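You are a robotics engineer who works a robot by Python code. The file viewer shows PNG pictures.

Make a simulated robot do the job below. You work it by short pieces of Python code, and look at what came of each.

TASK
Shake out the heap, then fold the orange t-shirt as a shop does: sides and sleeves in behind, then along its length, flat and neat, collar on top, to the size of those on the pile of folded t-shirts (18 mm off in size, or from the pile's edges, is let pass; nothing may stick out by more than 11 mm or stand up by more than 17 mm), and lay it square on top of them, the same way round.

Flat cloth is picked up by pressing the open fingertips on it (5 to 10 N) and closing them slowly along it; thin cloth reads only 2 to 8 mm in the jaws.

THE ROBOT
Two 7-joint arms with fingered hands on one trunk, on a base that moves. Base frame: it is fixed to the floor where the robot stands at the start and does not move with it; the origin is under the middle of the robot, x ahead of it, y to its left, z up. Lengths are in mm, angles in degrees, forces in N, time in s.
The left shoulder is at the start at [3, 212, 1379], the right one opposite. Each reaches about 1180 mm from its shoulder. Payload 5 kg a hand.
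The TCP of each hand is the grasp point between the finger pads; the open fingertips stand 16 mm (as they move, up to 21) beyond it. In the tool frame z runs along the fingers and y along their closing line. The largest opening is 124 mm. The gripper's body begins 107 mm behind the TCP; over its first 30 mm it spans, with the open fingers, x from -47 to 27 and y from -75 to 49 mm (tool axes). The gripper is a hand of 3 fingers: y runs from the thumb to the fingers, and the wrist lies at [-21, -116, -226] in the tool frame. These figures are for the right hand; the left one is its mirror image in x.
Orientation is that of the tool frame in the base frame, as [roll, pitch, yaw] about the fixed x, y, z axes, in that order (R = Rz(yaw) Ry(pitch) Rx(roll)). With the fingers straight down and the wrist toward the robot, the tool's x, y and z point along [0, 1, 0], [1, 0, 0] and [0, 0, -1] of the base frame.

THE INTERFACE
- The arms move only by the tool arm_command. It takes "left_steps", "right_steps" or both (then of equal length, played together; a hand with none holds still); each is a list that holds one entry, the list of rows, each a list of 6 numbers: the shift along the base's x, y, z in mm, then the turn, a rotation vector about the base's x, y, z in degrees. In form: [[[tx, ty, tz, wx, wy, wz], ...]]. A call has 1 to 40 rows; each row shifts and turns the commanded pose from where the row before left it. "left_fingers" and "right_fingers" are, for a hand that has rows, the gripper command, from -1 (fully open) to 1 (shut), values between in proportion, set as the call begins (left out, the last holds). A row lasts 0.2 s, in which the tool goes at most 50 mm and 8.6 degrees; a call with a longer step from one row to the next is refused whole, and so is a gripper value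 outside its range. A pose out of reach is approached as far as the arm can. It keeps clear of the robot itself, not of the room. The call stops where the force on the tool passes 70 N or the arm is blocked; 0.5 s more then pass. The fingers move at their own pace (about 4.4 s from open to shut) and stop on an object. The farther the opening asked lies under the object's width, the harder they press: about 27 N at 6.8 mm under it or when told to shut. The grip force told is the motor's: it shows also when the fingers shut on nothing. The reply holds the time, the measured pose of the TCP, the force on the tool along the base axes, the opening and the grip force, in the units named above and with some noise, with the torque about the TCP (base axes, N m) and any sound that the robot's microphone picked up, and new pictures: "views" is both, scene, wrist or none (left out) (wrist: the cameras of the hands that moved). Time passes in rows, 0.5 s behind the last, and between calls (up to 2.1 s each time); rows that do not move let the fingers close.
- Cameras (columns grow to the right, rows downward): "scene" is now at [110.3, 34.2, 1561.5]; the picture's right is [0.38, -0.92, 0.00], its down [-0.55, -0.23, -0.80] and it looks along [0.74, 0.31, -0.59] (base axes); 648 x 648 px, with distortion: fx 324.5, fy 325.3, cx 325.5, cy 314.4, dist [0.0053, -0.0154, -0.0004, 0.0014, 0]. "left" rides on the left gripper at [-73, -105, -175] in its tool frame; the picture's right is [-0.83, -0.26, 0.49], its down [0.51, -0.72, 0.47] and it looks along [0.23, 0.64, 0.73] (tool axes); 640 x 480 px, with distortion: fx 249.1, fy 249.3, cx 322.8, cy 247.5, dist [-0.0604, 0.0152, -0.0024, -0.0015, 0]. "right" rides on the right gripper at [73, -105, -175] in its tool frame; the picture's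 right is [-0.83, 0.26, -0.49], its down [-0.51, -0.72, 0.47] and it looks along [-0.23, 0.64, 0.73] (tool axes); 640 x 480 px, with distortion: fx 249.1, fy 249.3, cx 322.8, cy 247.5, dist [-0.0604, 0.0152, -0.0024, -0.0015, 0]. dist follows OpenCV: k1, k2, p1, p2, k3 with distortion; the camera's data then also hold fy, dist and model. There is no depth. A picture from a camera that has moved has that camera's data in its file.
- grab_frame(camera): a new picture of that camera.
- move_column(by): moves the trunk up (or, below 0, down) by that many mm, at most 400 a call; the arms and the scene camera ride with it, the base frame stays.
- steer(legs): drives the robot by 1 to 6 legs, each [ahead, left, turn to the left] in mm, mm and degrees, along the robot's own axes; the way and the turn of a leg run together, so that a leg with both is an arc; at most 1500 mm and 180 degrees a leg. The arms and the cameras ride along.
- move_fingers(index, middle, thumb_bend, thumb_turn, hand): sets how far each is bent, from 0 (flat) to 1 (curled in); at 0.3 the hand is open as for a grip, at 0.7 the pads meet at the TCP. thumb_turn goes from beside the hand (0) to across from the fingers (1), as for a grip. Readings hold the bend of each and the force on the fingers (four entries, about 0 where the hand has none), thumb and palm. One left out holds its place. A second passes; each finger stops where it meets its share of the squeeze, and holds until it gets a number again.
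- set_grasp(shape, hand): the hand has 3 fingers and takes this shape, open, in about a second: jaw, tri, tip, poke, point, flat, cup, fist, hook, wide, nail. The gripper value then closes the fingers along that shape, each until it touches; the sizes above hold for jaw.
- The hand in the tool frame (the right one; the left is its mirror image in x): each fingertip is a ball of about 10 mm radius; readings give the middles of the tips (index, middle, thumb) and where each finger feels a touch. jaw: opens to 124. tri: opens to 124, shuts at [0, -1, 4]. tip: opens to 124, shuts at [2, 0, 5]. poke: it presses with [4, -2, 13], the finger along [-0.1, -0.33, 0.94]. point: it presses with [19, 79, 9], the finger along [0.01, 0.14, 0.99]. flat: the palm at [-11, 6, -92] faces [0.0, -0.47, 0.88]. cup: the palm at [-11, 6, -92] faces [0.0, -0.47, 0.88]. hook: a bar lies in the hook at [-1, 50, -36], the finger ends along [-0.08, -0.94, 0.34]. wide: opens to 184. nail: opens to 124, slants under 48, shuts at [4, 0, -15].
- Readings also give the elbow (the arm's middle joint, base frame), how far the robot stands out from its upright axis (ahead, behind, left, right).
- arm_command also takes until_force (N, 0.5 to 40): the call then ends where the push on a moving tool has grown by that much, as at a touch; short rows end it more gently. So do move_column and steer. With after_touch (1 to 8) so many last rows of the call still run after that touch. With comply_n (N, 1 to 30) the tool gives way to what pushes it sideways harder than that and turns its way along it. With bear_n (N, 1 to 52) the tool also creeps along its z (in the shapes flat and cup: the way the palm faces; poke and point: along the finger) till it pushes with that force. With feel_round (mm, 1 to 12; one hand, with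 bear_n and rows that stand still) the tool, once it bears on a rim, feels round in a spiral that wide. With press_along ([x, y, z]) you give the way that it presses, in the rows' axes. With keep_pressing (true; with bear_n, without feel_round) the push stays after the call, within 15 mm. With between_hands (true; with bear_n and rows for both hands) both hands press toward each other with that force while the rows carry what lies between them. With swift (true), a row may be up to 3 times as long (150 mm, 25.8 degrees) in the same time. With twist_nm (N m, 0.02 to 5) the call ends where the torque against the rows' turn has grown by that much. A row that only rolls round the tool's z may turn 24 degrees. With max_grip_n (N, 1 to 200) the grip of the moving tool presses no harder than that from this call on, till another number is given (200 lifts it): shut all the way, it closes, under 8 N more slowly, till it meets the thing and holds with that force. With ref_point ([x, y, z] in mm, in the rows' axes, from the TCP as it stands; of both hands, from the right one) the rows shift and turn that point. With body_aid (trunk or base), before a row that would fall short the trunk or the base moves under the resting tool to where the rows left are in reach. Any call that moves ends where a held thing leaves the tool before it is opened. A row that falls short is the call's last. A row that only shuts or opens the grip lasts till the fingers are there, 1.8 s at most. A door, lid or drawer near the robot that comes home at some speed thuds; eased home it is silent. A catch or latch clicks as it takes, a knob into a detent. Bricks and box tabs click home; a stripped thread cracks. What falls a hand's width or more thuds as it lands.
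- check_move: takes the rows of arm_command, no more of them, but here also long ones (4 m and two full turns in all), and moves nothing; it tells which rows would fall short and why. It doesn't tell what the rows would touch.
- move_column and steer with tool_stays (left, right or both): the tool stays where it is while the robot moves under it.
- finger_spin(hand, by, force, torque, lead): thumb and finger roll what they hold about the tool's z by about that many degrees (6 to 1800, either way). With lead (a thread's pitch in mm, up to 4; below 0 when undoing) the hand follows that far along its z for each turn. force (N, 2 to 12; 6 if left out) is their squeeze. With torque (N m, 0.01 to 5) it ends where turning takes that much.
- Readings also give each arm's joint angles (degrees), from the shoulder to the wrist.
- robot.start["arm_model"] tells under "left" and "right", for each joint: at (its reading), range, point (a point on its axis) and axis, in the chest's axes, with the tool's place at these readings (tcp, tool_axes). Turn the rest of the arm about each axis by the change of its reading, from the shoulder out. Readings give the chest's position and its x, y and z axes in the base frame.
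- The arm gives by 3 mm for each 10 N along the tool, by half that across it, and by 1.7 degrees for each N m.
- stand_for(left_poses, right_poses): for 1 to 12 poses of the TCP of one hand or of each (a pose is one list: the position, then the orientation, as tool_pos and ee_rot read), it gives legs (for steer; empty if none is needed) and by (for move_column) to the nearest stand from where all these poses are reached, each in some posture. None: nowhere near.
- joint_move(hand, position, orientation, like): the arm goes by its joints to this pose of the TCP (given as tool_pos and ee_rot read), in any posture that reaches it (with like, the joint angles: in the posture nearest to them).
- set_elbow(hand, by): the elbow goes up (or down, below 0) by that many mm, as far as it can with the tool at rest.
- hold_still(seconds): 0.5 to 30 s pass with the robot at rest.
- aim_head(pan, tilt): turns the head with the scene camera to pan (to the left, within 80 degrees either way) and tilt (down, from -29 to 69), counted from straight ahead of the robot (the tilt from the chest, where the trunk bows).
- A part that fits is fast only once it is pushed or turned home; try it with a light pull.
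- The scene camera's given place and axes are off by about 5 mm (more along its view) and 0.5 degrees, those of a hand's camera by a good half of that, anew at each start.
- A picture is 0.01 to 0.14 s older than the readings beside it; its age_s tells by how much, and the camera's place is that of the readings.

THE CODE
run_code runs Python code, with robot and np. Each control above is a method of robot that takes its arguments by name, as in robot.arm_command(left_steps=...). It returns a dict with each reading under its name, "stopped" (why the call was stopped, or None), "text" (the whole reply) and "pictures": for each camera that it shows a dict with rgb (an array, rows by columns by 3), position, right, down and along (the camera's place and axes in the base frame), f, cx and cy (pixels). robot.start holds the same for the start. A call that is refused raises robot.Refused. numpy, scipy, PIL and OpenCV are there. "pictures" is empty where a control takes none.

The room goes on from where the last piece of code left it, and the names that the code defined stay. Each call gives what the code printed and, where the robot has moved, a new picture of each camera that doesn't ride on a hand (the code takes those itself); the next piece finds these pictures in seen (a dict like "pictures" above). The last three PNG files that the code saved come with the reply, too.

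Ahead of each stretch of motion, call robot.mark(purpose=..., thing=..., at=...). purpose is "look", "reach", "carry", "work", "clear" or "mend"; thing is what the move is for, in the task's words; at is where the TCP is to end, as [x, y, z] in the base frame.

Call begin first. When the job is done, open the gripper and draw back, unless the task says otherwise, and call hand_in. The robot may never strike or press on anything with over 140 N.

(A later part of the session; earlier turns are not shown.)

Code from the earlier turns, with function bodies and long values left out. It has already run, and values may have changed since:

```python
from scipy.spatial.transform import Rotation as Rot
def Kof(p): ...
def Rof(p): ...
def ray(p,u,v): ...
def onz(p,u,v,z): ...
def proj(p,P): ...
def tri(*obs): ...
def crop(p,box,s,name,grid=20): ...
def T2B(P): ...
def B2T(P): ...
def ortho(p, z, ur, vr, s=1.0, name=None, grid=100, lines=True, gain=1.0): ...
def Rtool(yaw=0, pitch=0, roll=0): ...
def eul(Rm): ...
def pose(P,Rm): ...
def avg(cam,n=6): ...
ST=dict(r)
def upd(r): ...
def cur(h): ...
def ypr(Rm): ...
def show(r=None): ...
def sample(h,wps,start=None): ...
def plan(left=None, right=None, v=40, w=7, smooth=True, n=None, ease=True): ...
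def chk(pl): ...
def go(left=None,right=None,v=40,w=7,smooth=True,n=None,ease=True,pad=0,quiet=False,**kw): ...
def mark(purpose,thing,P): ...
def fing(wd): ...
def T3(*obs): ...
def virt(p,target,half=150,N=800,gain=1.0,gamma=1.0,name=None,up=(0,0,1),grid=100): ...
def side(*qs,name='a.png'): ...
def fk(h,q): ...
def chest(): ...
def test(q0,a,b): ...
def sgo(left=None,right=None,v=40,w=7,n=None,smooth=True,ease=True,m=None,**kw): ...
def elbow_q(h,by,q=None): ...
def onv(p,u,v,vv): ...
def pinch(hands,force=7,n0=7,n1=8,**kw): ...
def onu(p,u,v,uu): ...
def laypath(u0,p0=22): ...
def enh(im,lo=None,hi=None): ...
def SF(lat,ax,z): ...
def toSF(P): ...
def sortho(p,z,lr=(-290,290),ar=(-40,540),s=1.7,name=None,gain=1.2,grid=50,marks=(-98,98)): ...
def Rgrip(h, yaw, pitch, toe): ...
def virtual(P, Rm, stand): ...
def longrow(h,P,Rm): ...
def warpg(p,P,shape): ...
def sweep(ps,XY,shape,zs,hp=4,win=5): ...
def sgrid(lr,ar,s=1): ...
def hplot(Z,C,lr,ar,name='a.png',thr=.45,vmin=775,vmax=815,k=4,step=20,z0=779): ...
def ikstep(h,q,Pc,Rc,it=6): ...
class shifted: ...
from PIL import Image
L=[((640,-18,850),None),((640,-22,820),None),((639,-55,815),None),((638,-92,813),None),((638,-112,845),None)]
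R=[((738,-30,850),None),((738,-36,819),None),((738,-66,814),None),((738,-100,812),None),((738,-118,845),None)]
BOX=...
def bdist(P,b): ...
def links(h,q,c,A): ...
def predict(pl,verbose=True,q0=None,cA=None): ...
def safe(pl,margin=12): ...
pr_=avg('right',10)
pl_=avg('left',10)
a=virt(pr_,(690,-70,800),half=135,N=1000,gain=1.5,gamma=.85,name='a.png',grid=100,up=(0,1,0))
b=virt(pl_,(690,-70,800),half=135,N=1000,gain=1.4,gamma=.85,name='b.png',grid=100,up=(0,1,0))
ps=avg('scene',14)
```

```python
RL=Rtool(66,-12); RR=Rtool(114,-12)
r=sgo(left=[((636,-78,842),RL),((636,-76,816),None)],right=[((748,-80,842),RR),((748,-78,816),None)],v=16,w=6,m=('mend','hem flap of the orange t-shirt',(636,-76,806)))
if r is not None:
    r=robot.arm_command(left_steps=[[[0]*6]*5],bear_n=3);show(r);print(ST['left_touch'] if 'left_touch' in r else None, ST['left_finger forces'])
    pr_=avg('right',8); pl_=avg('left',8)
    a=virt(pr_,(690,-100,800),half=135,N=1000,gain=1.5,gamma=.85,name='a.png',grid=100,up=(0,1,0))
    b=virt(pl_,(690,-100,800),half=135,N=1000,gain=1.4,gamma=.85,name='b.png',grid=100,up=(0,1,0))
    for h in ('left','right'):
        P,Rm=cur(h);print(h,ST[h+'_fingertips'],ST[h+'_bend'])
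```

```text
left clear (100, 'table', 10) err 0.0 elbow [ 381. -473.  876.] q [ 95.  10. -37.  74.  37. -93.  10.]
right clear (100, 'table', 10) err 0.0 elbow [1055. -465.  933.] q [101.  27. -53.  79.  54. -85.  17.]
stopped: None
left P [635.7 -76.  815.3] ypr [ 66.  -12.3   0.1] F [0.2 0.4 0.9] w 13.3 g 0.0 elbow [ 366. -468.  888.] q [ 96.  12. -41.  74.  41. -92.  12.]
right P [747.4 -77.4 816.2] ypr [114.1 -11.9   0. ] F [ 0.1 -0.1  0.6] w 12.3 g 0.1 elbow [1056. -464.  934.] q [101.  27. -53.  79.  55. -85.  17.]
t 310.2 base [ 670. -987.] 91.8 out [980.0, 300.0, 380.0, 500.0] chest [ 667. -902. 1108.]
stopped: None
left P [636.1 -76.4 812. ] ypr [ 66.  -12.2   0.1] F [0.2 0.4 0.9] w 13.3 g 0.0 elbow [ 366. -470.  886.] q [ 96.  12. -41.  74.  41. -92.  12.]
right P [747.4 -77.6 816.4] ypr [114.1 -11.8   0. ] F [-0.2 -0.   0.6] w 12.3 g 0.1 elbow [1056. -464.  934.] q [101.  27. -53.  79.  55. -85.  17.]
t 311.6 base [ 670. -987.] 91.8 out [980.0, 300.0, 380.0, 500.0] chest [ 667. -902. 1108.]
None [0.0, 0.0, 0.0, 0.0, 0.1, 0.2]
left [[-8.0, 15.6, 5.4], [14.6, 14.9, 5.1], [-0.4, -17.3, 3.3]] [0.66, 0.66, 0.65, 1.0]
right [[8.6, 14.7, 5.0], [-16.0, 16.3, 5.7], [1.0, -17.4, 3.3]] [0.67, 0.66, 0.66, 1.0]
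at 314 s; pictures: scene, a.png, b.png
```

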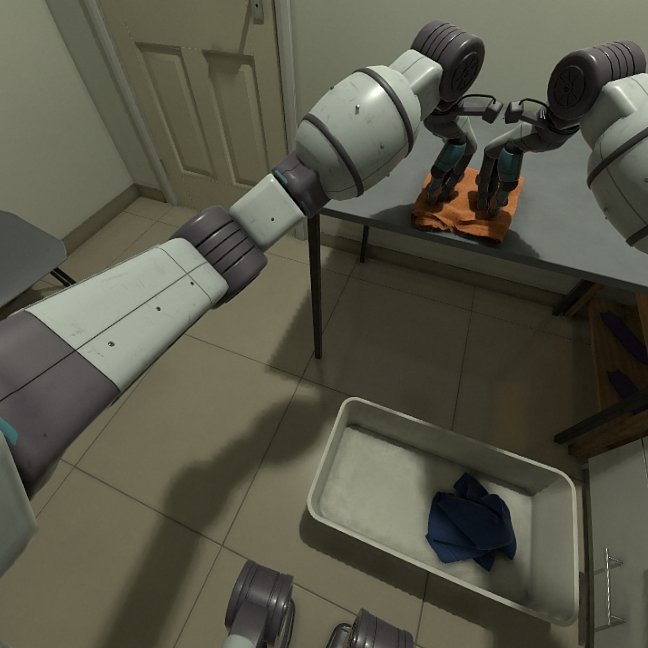

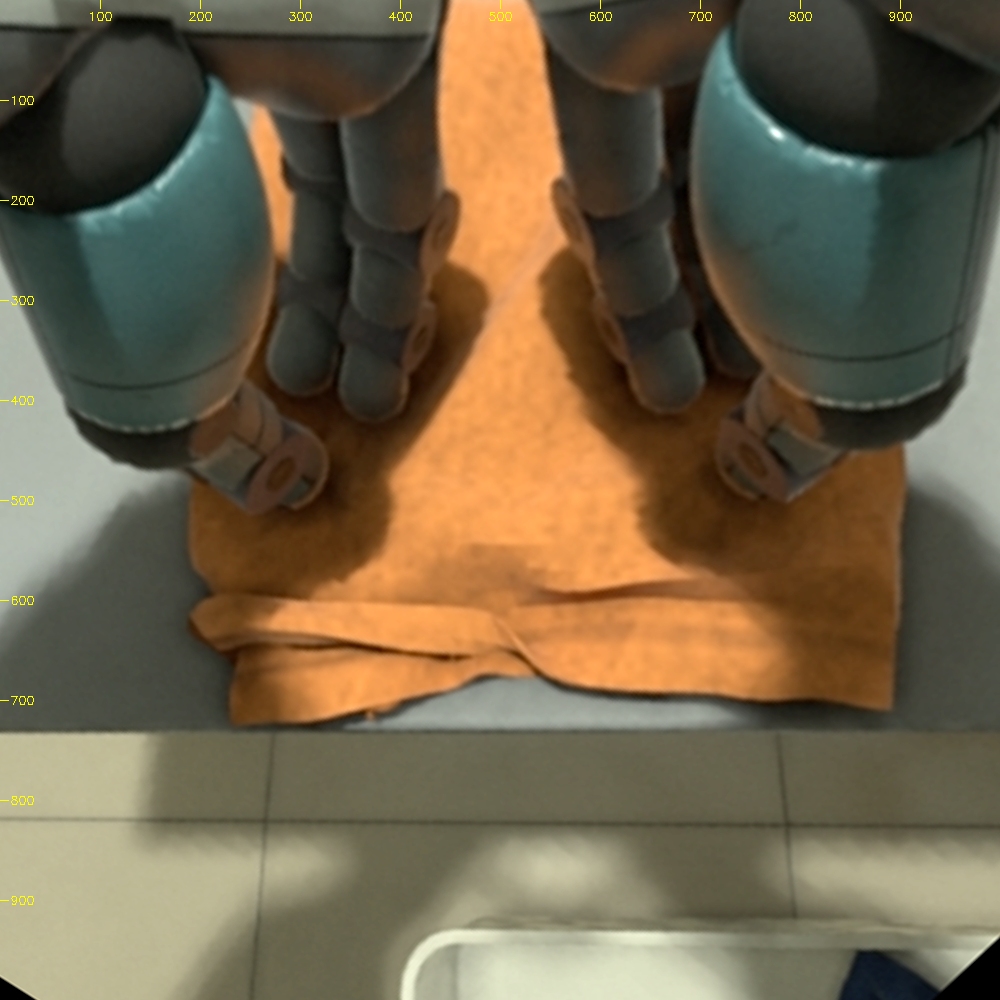

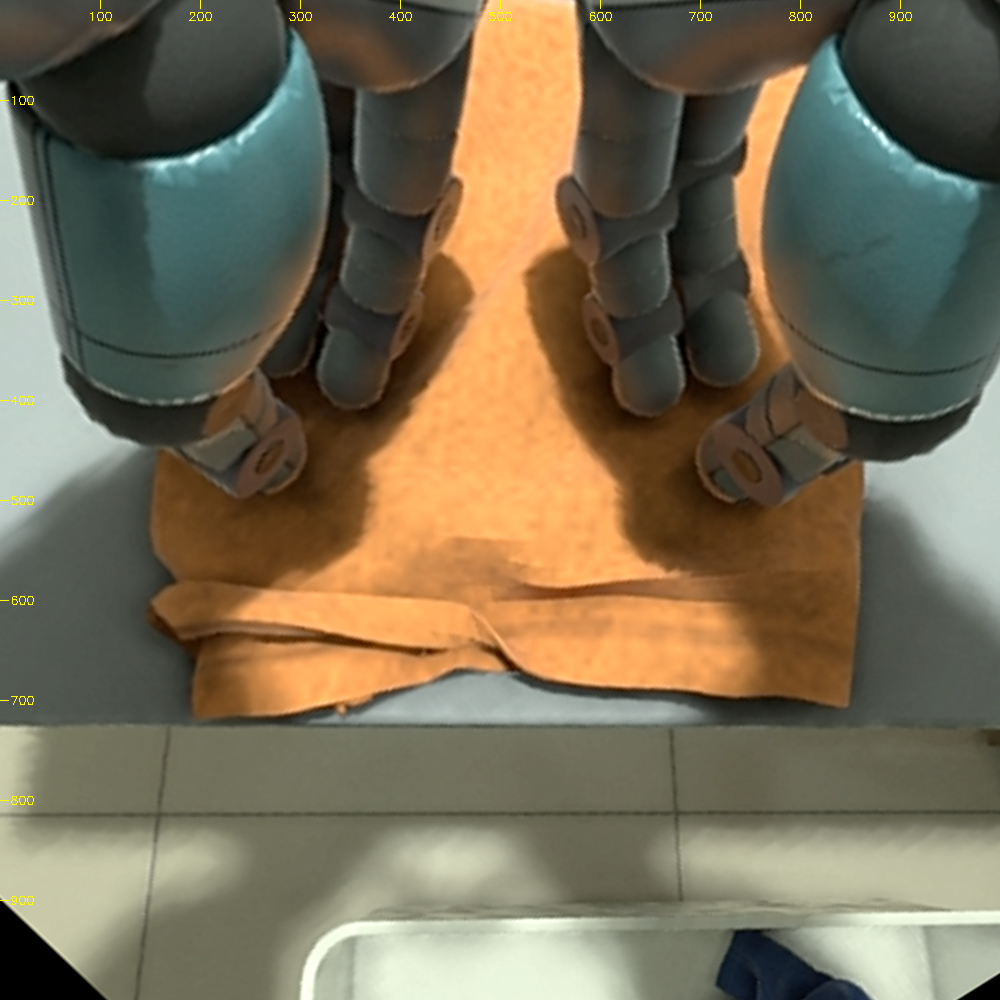

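```python
r=robot.arm_command(left_steps=[[[0,0,-3,0,0,0]]*5],until_force=3);show(r);print(ST['left_finger forces'])
P,Rm=cur('left')
print([ (P+ (Rm if abs(np.linalg.det(Rm)-1)<1e-3 else Rm)@np.array(t)).round() for t in ST['left_fingertips']])
ps=avg('scene',14)
c=virt(ps,(690,-110,795),half=130,N=1000,gain=1.6,gamma=.85,name='c.png',grid=100)
```

```text
stopped: stopped in row 4 (left hand): the force on the tool changed by as much as was asked; the commanded pose now lies on the row's line, as far along as the tool got
left P [635.4 -76.7 808.2] ypr [ 66.  -12.1   0.1] F [0.2 0.9 2.6] w 13.1 g 0.0 elbow [ 365. -470.  884.] q [ 96.  12. -41.  74.  40. -91.  11.]
right P [747.3 -77.7 816.5] ypr [114.1 -11.8   0. ] F [-0.  -0.1  0.4] w 12.3 g 0.0 elbow [1056. -464.  934.] q [101.  27. -53.  79.  55. -85.  17.]
t 317.7 base [ 670. -987.] 91.8 out [980.0, 300.0, 380.0, 500.0] chest [ 667. -902. 1108.]
[0.0, 0.0, 0.0, 0.1, 0.0, 0.1]
[array([646., -64., 800.]), array([621., -61., 800.]), array([634., -94., 809.])]
at 318 s; pictures: scene, c.png
```

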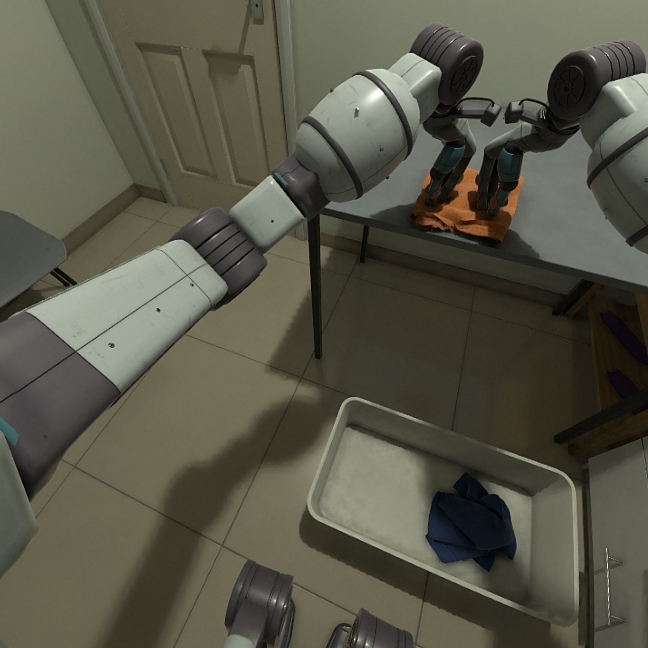

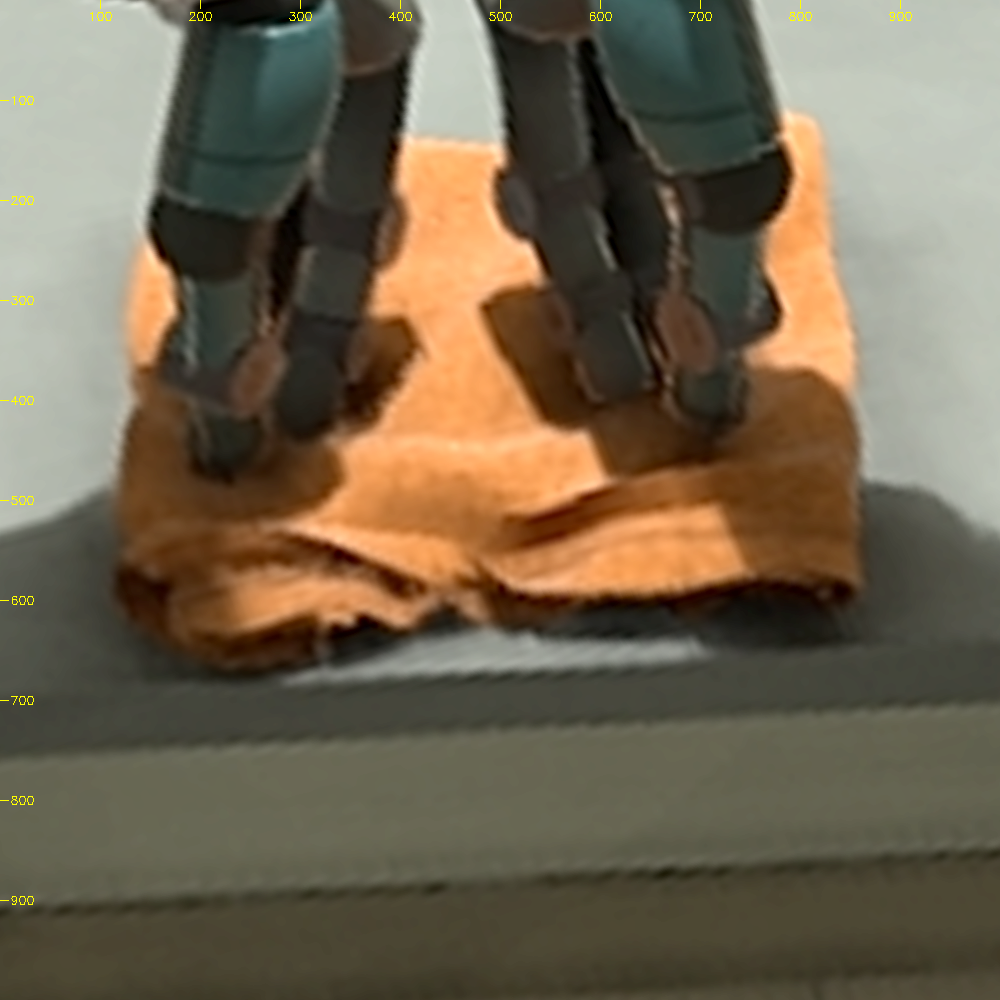

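```python
mark('mend','turned hem band of the orange t-shirt',cur('left')[0])
r=robot.move_fingers(hand='left',thumb_bend=0.28);show(r)
def tips(h):
    P,Rm=cur(h);return np.array([P+B2T(Rm@np.array(t)) for t in ST[h+'_fingertips']]).round(1)
print(tips('left'),ST['left_bend'])
def look2(T,half=135,n=8,N=1000):
    global pr_,pl_,a,b
    pr_=avg('right',n); pl_=avg('left',n)
    a=virt(pr_,T,half=half,N=N,gain=1.5,gamma=.85,name='a.png',grid=100,up=(0,1,0))
    b=virt(pl_,T,half=half,N=N,gain=1.4,gamma=.85,name='b.png',grid=100,up=(0,1,0))
look2((690,-100,800))
ps=avg('scene',14)
c=virt(ps,(690,-110,795),half=130,N=900,gain=1.6,gamma=.85,name='c.png',grid=100)
```

```text
stopped: None
left P [635.7 -76.9 808.3] ypr [ 66.  -12.1   0.1] F [0.7 0.3 2.9] w 62.3 g 0.0 elbow [ 366. -471.  884.] q [ 96.  12. -41.  74.  40. -92.  11.]
right P [747.3 -77.7 816.6] ypr [114.1 -11.8   0. ] F [-0.2 -0.   0.3] w 12.3 g 0.1 elbow [1056. -464.  934.] q [101.  27. -53.  79.  55. -85.  17.]
t 319.7 base [ 670. -987.] 91.8 out [980.0, 300.0, 380.0, 500.0] chest [ 667. -902. 1108.]
[[ 647.9  -67.3  800.8]
 [ 626.5  -57.5  800.2]
 [ 604.3 -128.4  816.1]] [0.66, 0.66, 0.34, 1.0]
at 320 s; pictures: scene, a.png, b.png, c.png
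```

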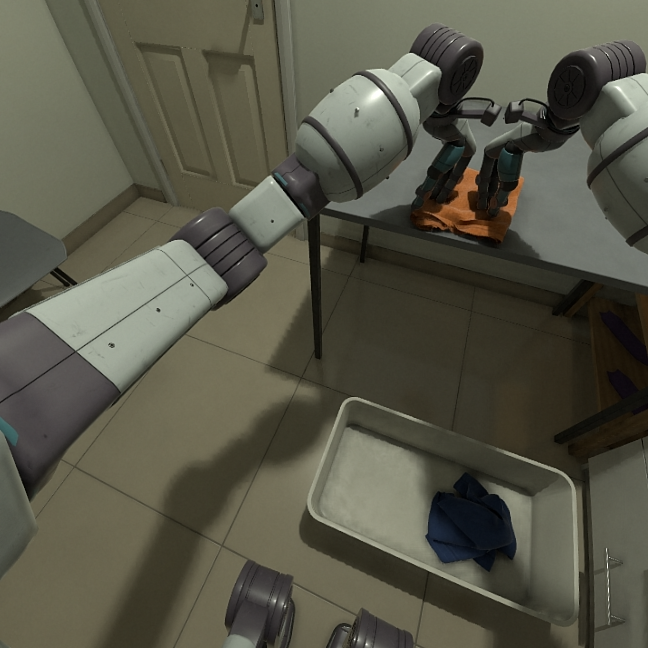

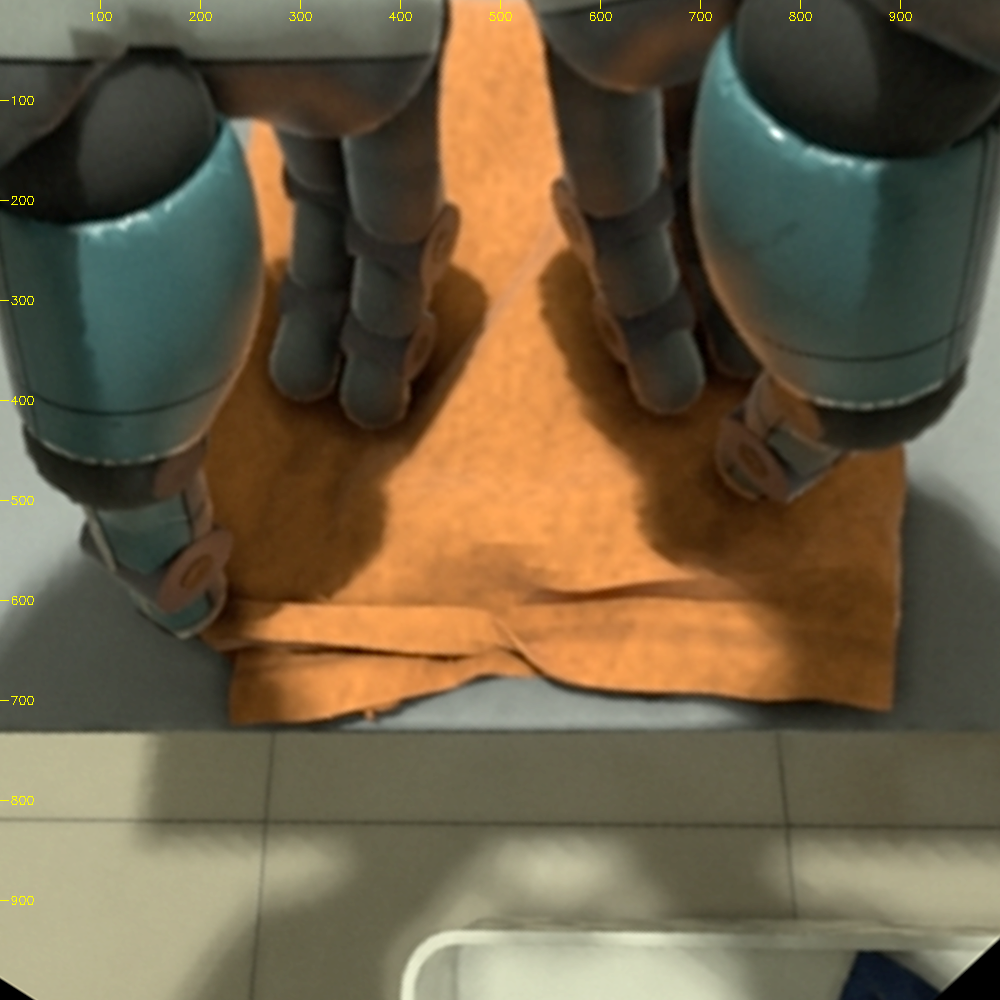

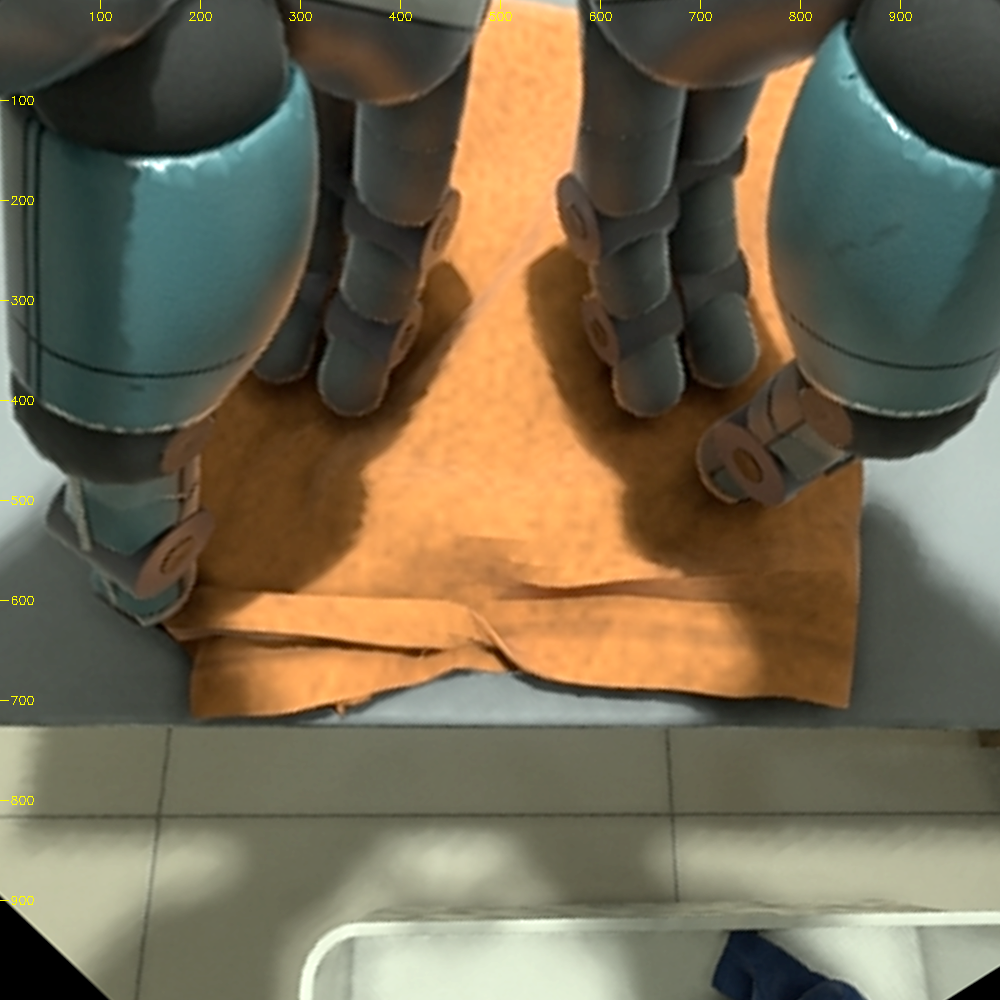

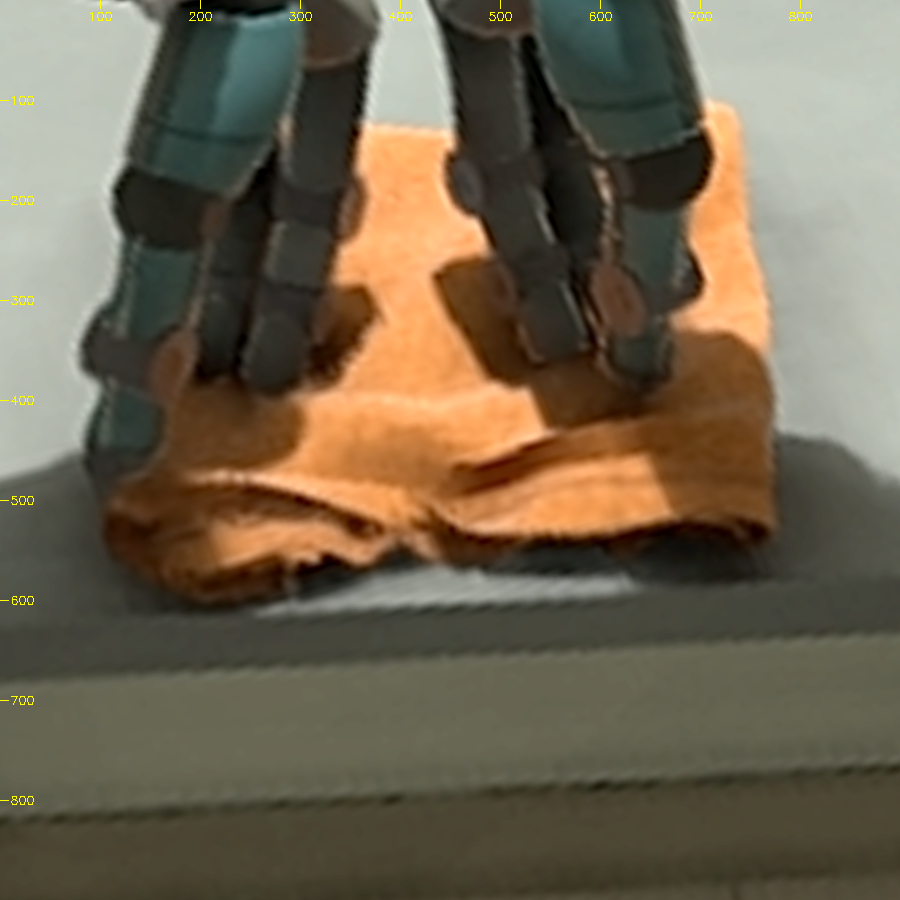

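```python
Pl,_=cur('left');Pr,_=cur('right')
r=sgo(left=[((Pl[0],Pl[1],813.5),None),((Pl[0],Pl[1]+26,814),None)],right=[((Pr[0],Pr[1],813.5),None),((Pr[0],Pr[1]+24,814),None)],v=7,smooth=False,ease=False,m=('mend','hem flap of the orange t-shirt',(636,-50,814)))
look2((690,-90,800))
ps=avg('scene',14)
c=virt(ps,(690,-90,795),half=130,N=900,gain=1.6,gamma=.85,name='c.png',grid=100)
```

```text
left clear (99, 'table', 10) err 0.0 elbow [ 380. -460.  902.] q [ 98.  10. -41.  68.  41. -90.   9.]
right clear (98, 'table', 10) err 0.0 elbow [1041. -456.  940.] q [103.  25. -53.  74.  55. -83.  15.]
stopped: None
left P [635.3 -50.8 813.3] ypr [ 65.9 -12.3   0.1] F [0.  0.  0.5] w 75.6 g 0.0 elbow [ 380. -459.  902.] q [ 98.  10. -41.  68.  40. -90.   9.]
right P [746.7 -54.  814.4] ypr [114.1 -11.8   0. ] F [-0.3 -0.3  0.8] w 11.0 g 0.0 elbow [1040. -455.  940.] q [102.  25. -53.  74.  55. -84.  15.]
t 321.2 base [ 670. -987.] 91.8 out [1010.0, 300.0, 370.0, 480.0] chest [ 667. -902. 1108.]
at 321 s; pictures: scene, a.png, b.png, c.png
```

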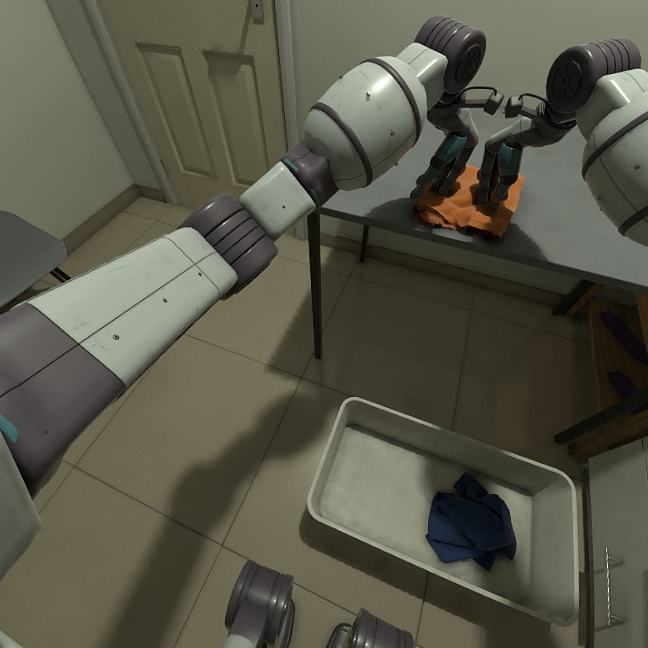

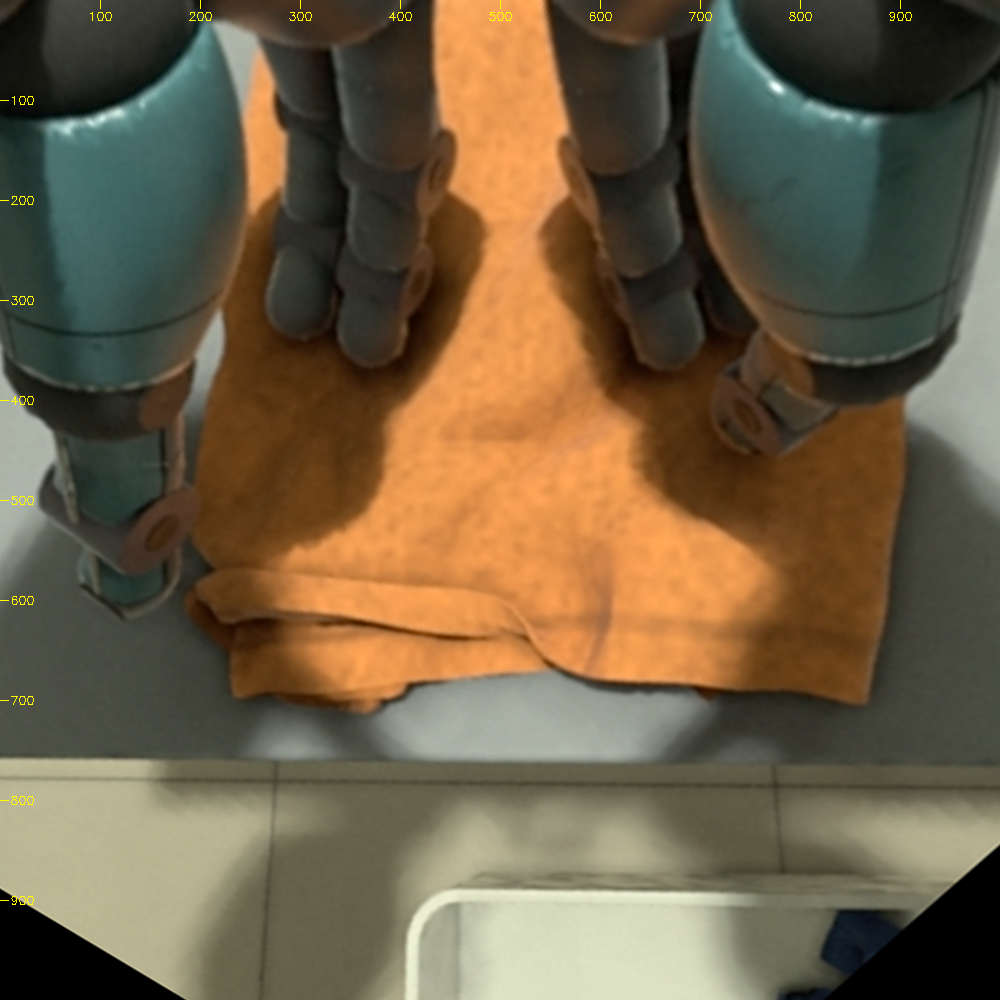

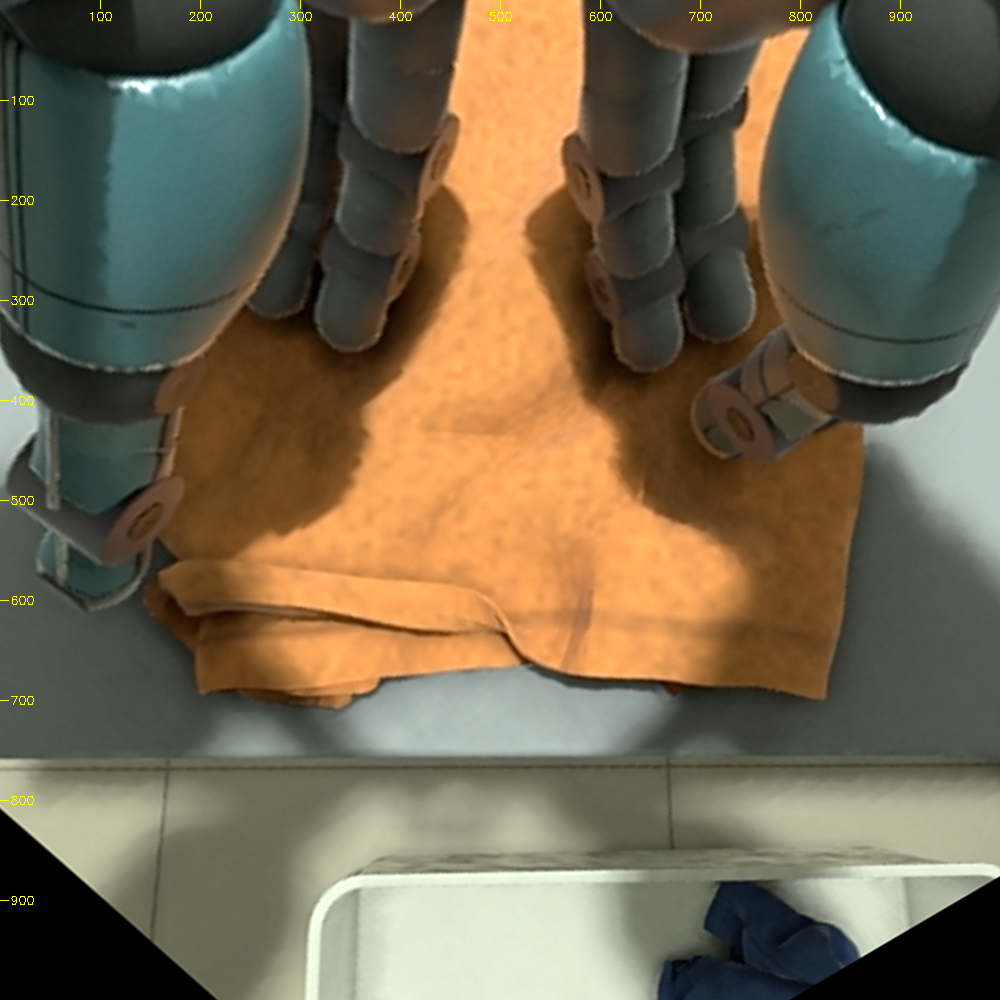

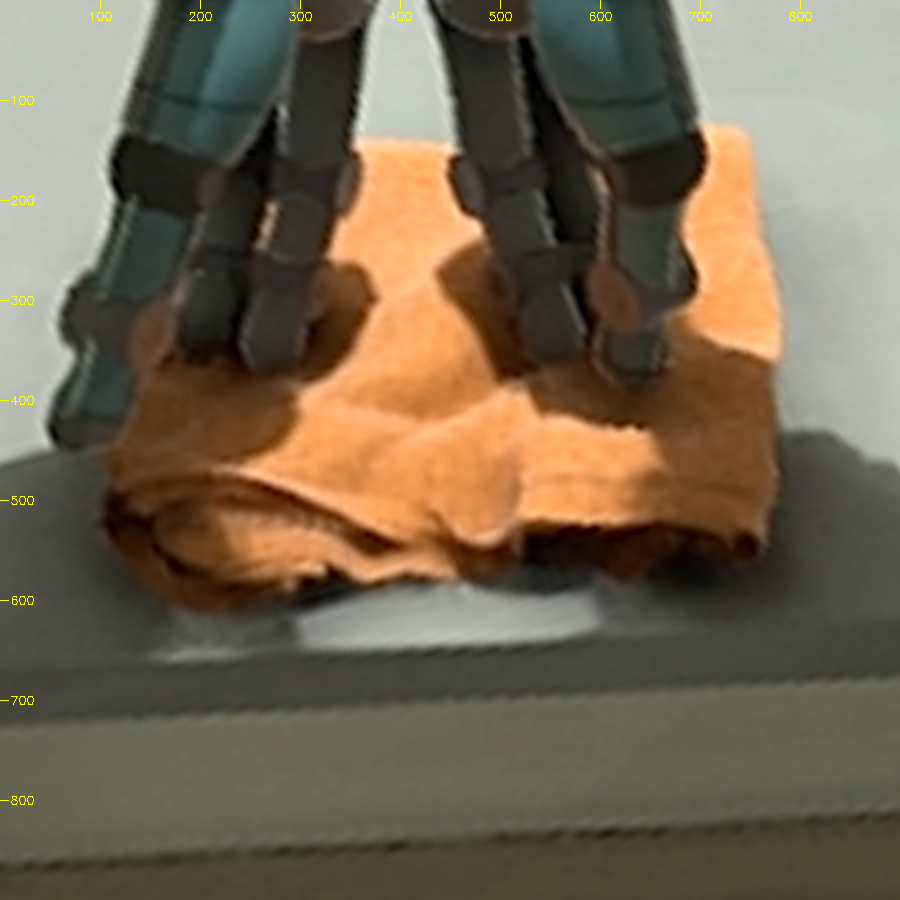

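```python
Pl,_=cur('left');Pr,_=cur('right')
r=sgo(left=[((Pl[0],Pl[1]+30,815),None)],right=[((Pr[0],Pr[1]+30,816),None)],v=7,smooth=False,ease=False,m=('mend','hem flap of the orange t-shirt',(636,-20,815)))
look2((690,-70,800))
ps=avg('scene',14)
c=virt(ps,(690,-70,795),half=130,N=900,gain=1.6,gamma=.85,name='c.png',grid=100)
```

```text
left clear (98, 'table', 10) err 0.0 elbow [ 399. -448.  924.] q [101.   8. -41.  60.  41. -87.   6.]
right clear (100, 'table', 10) err 0.0 elbow [1018. -443.  953.] q [105.  22. -53.  67.  55. -82.  11.]
stopped: None
left P [635.2 -20.9 814.6] ypr [ 65.9 -12.3   0.1] F [0.2 0.2 0.6] w 75.6 g 0.0 elbow [ 399. -448.  923.] q [101.   8. -41.  60.  40. -87.   6.]
right P [746.9 -24.1 815.6] ypr [114.1 -11.8   0. ] F [ 0.1 -0.8  0.5] w 11.8 g 0.0 elbow [1018. -443.  951.] q [104.  22. -53.  67.  54. -82.  11.]
t 322.8 base [ 670. -987.] 91.8 out [1040.0, 300.0, 350.0, 460.0] chest [ 667. -902. 1108.]
at 325 s; pictures: scene, a.png, b.png, c.png
```

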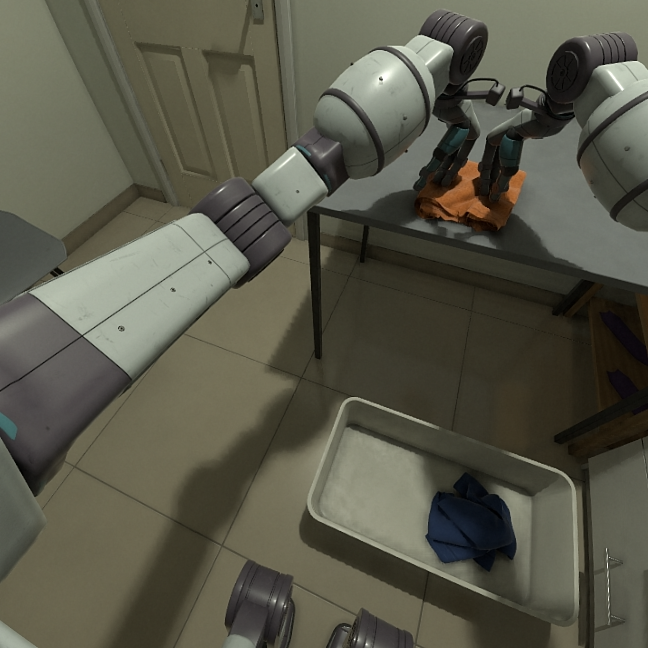

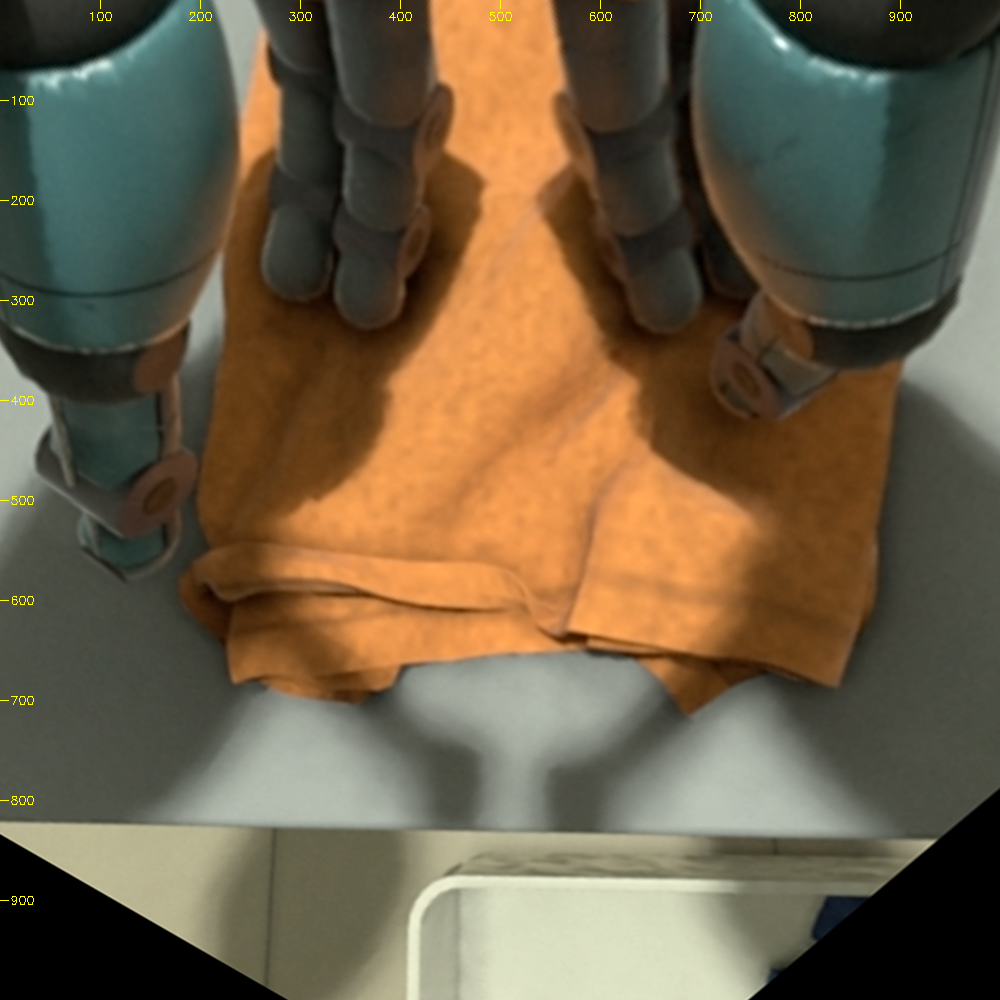

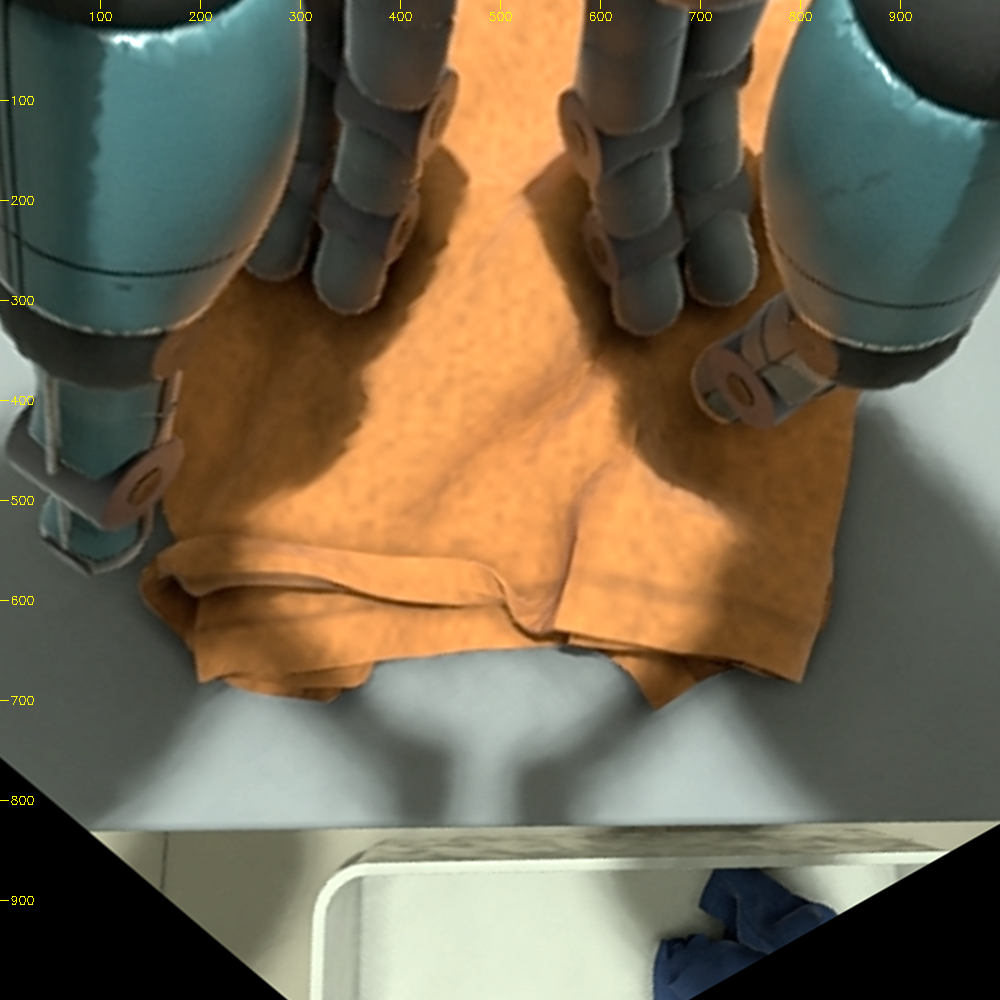

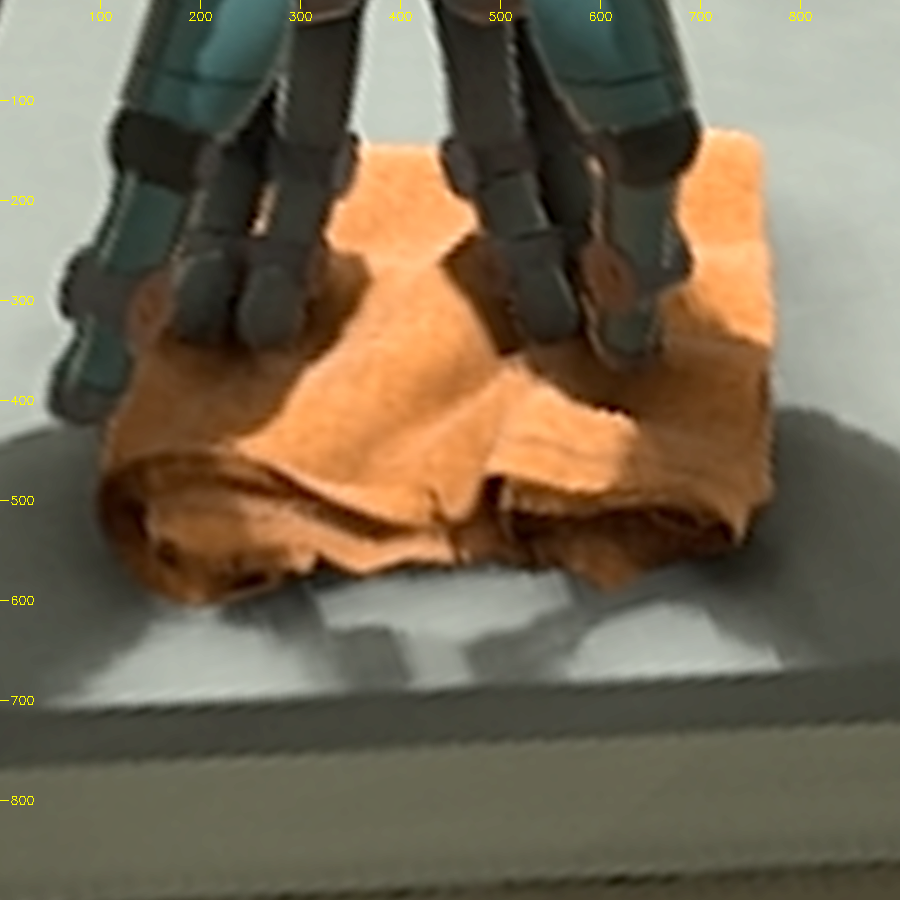

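```python
Pl,_=cur('left');Pr,_=cur('right')
RL=Rtool(72,5); RR=Rtool(108,5)
r=sgo(left=[((Pl[0],Pl[1],835),None),((612,-95,885),RL)],right=[((Pr[0],Pr[1],836),None),((772,-90,885),RR)],v=22,w=6,m=('mend','hem corners of the orange t-shirt',(612,-95,885)),left_fingers=fing(45),right_fingers=fing(45))
look2((690,-50,800),half=150,n=12)
ps=avg('scene',14)
c=virt(ps,(690,-60,795),half=130,N=900,gain=1.6,gamma=.85,name='c.png',grid=100)
```

```text
left clear (109, 'table', 10) err 0.0 elbow [ 311. -501.  858.] q [ 91.  19. -36.  94.  34. -87.  21.]
right clear (109, 'table', 10) err 0.0 elbow [1119. -502.  924.] q [ 97.  35. -48.  96.  47. -78.  29.]
stopped: None
left P [612.3 -95.  884.8] ypr [72.   5.4  0.2] F [0.5 0.5 0.3] w 44.3 g 0.1 elbow [ 310. -502.  857.] q [ 91.  19. -37.  94.  34. -87.  21.]
right P [772.  -90.1 885.4] ypr [107.9   5.2  -0.2] F [-0.4  0.3  0.3] w 44.5 g 0.0 elbow [1119. -501.  924.] q [ 97.  35. -48.  96.  46. -78.  29.]
t 326.7 base [ 670. -987.] 91.8 out [970.0, 300.0, 440.0, 560.0] chest [ 667. -902. 1108.]
at 327 s; pictures: scene, a.png, b.png, c.png
```

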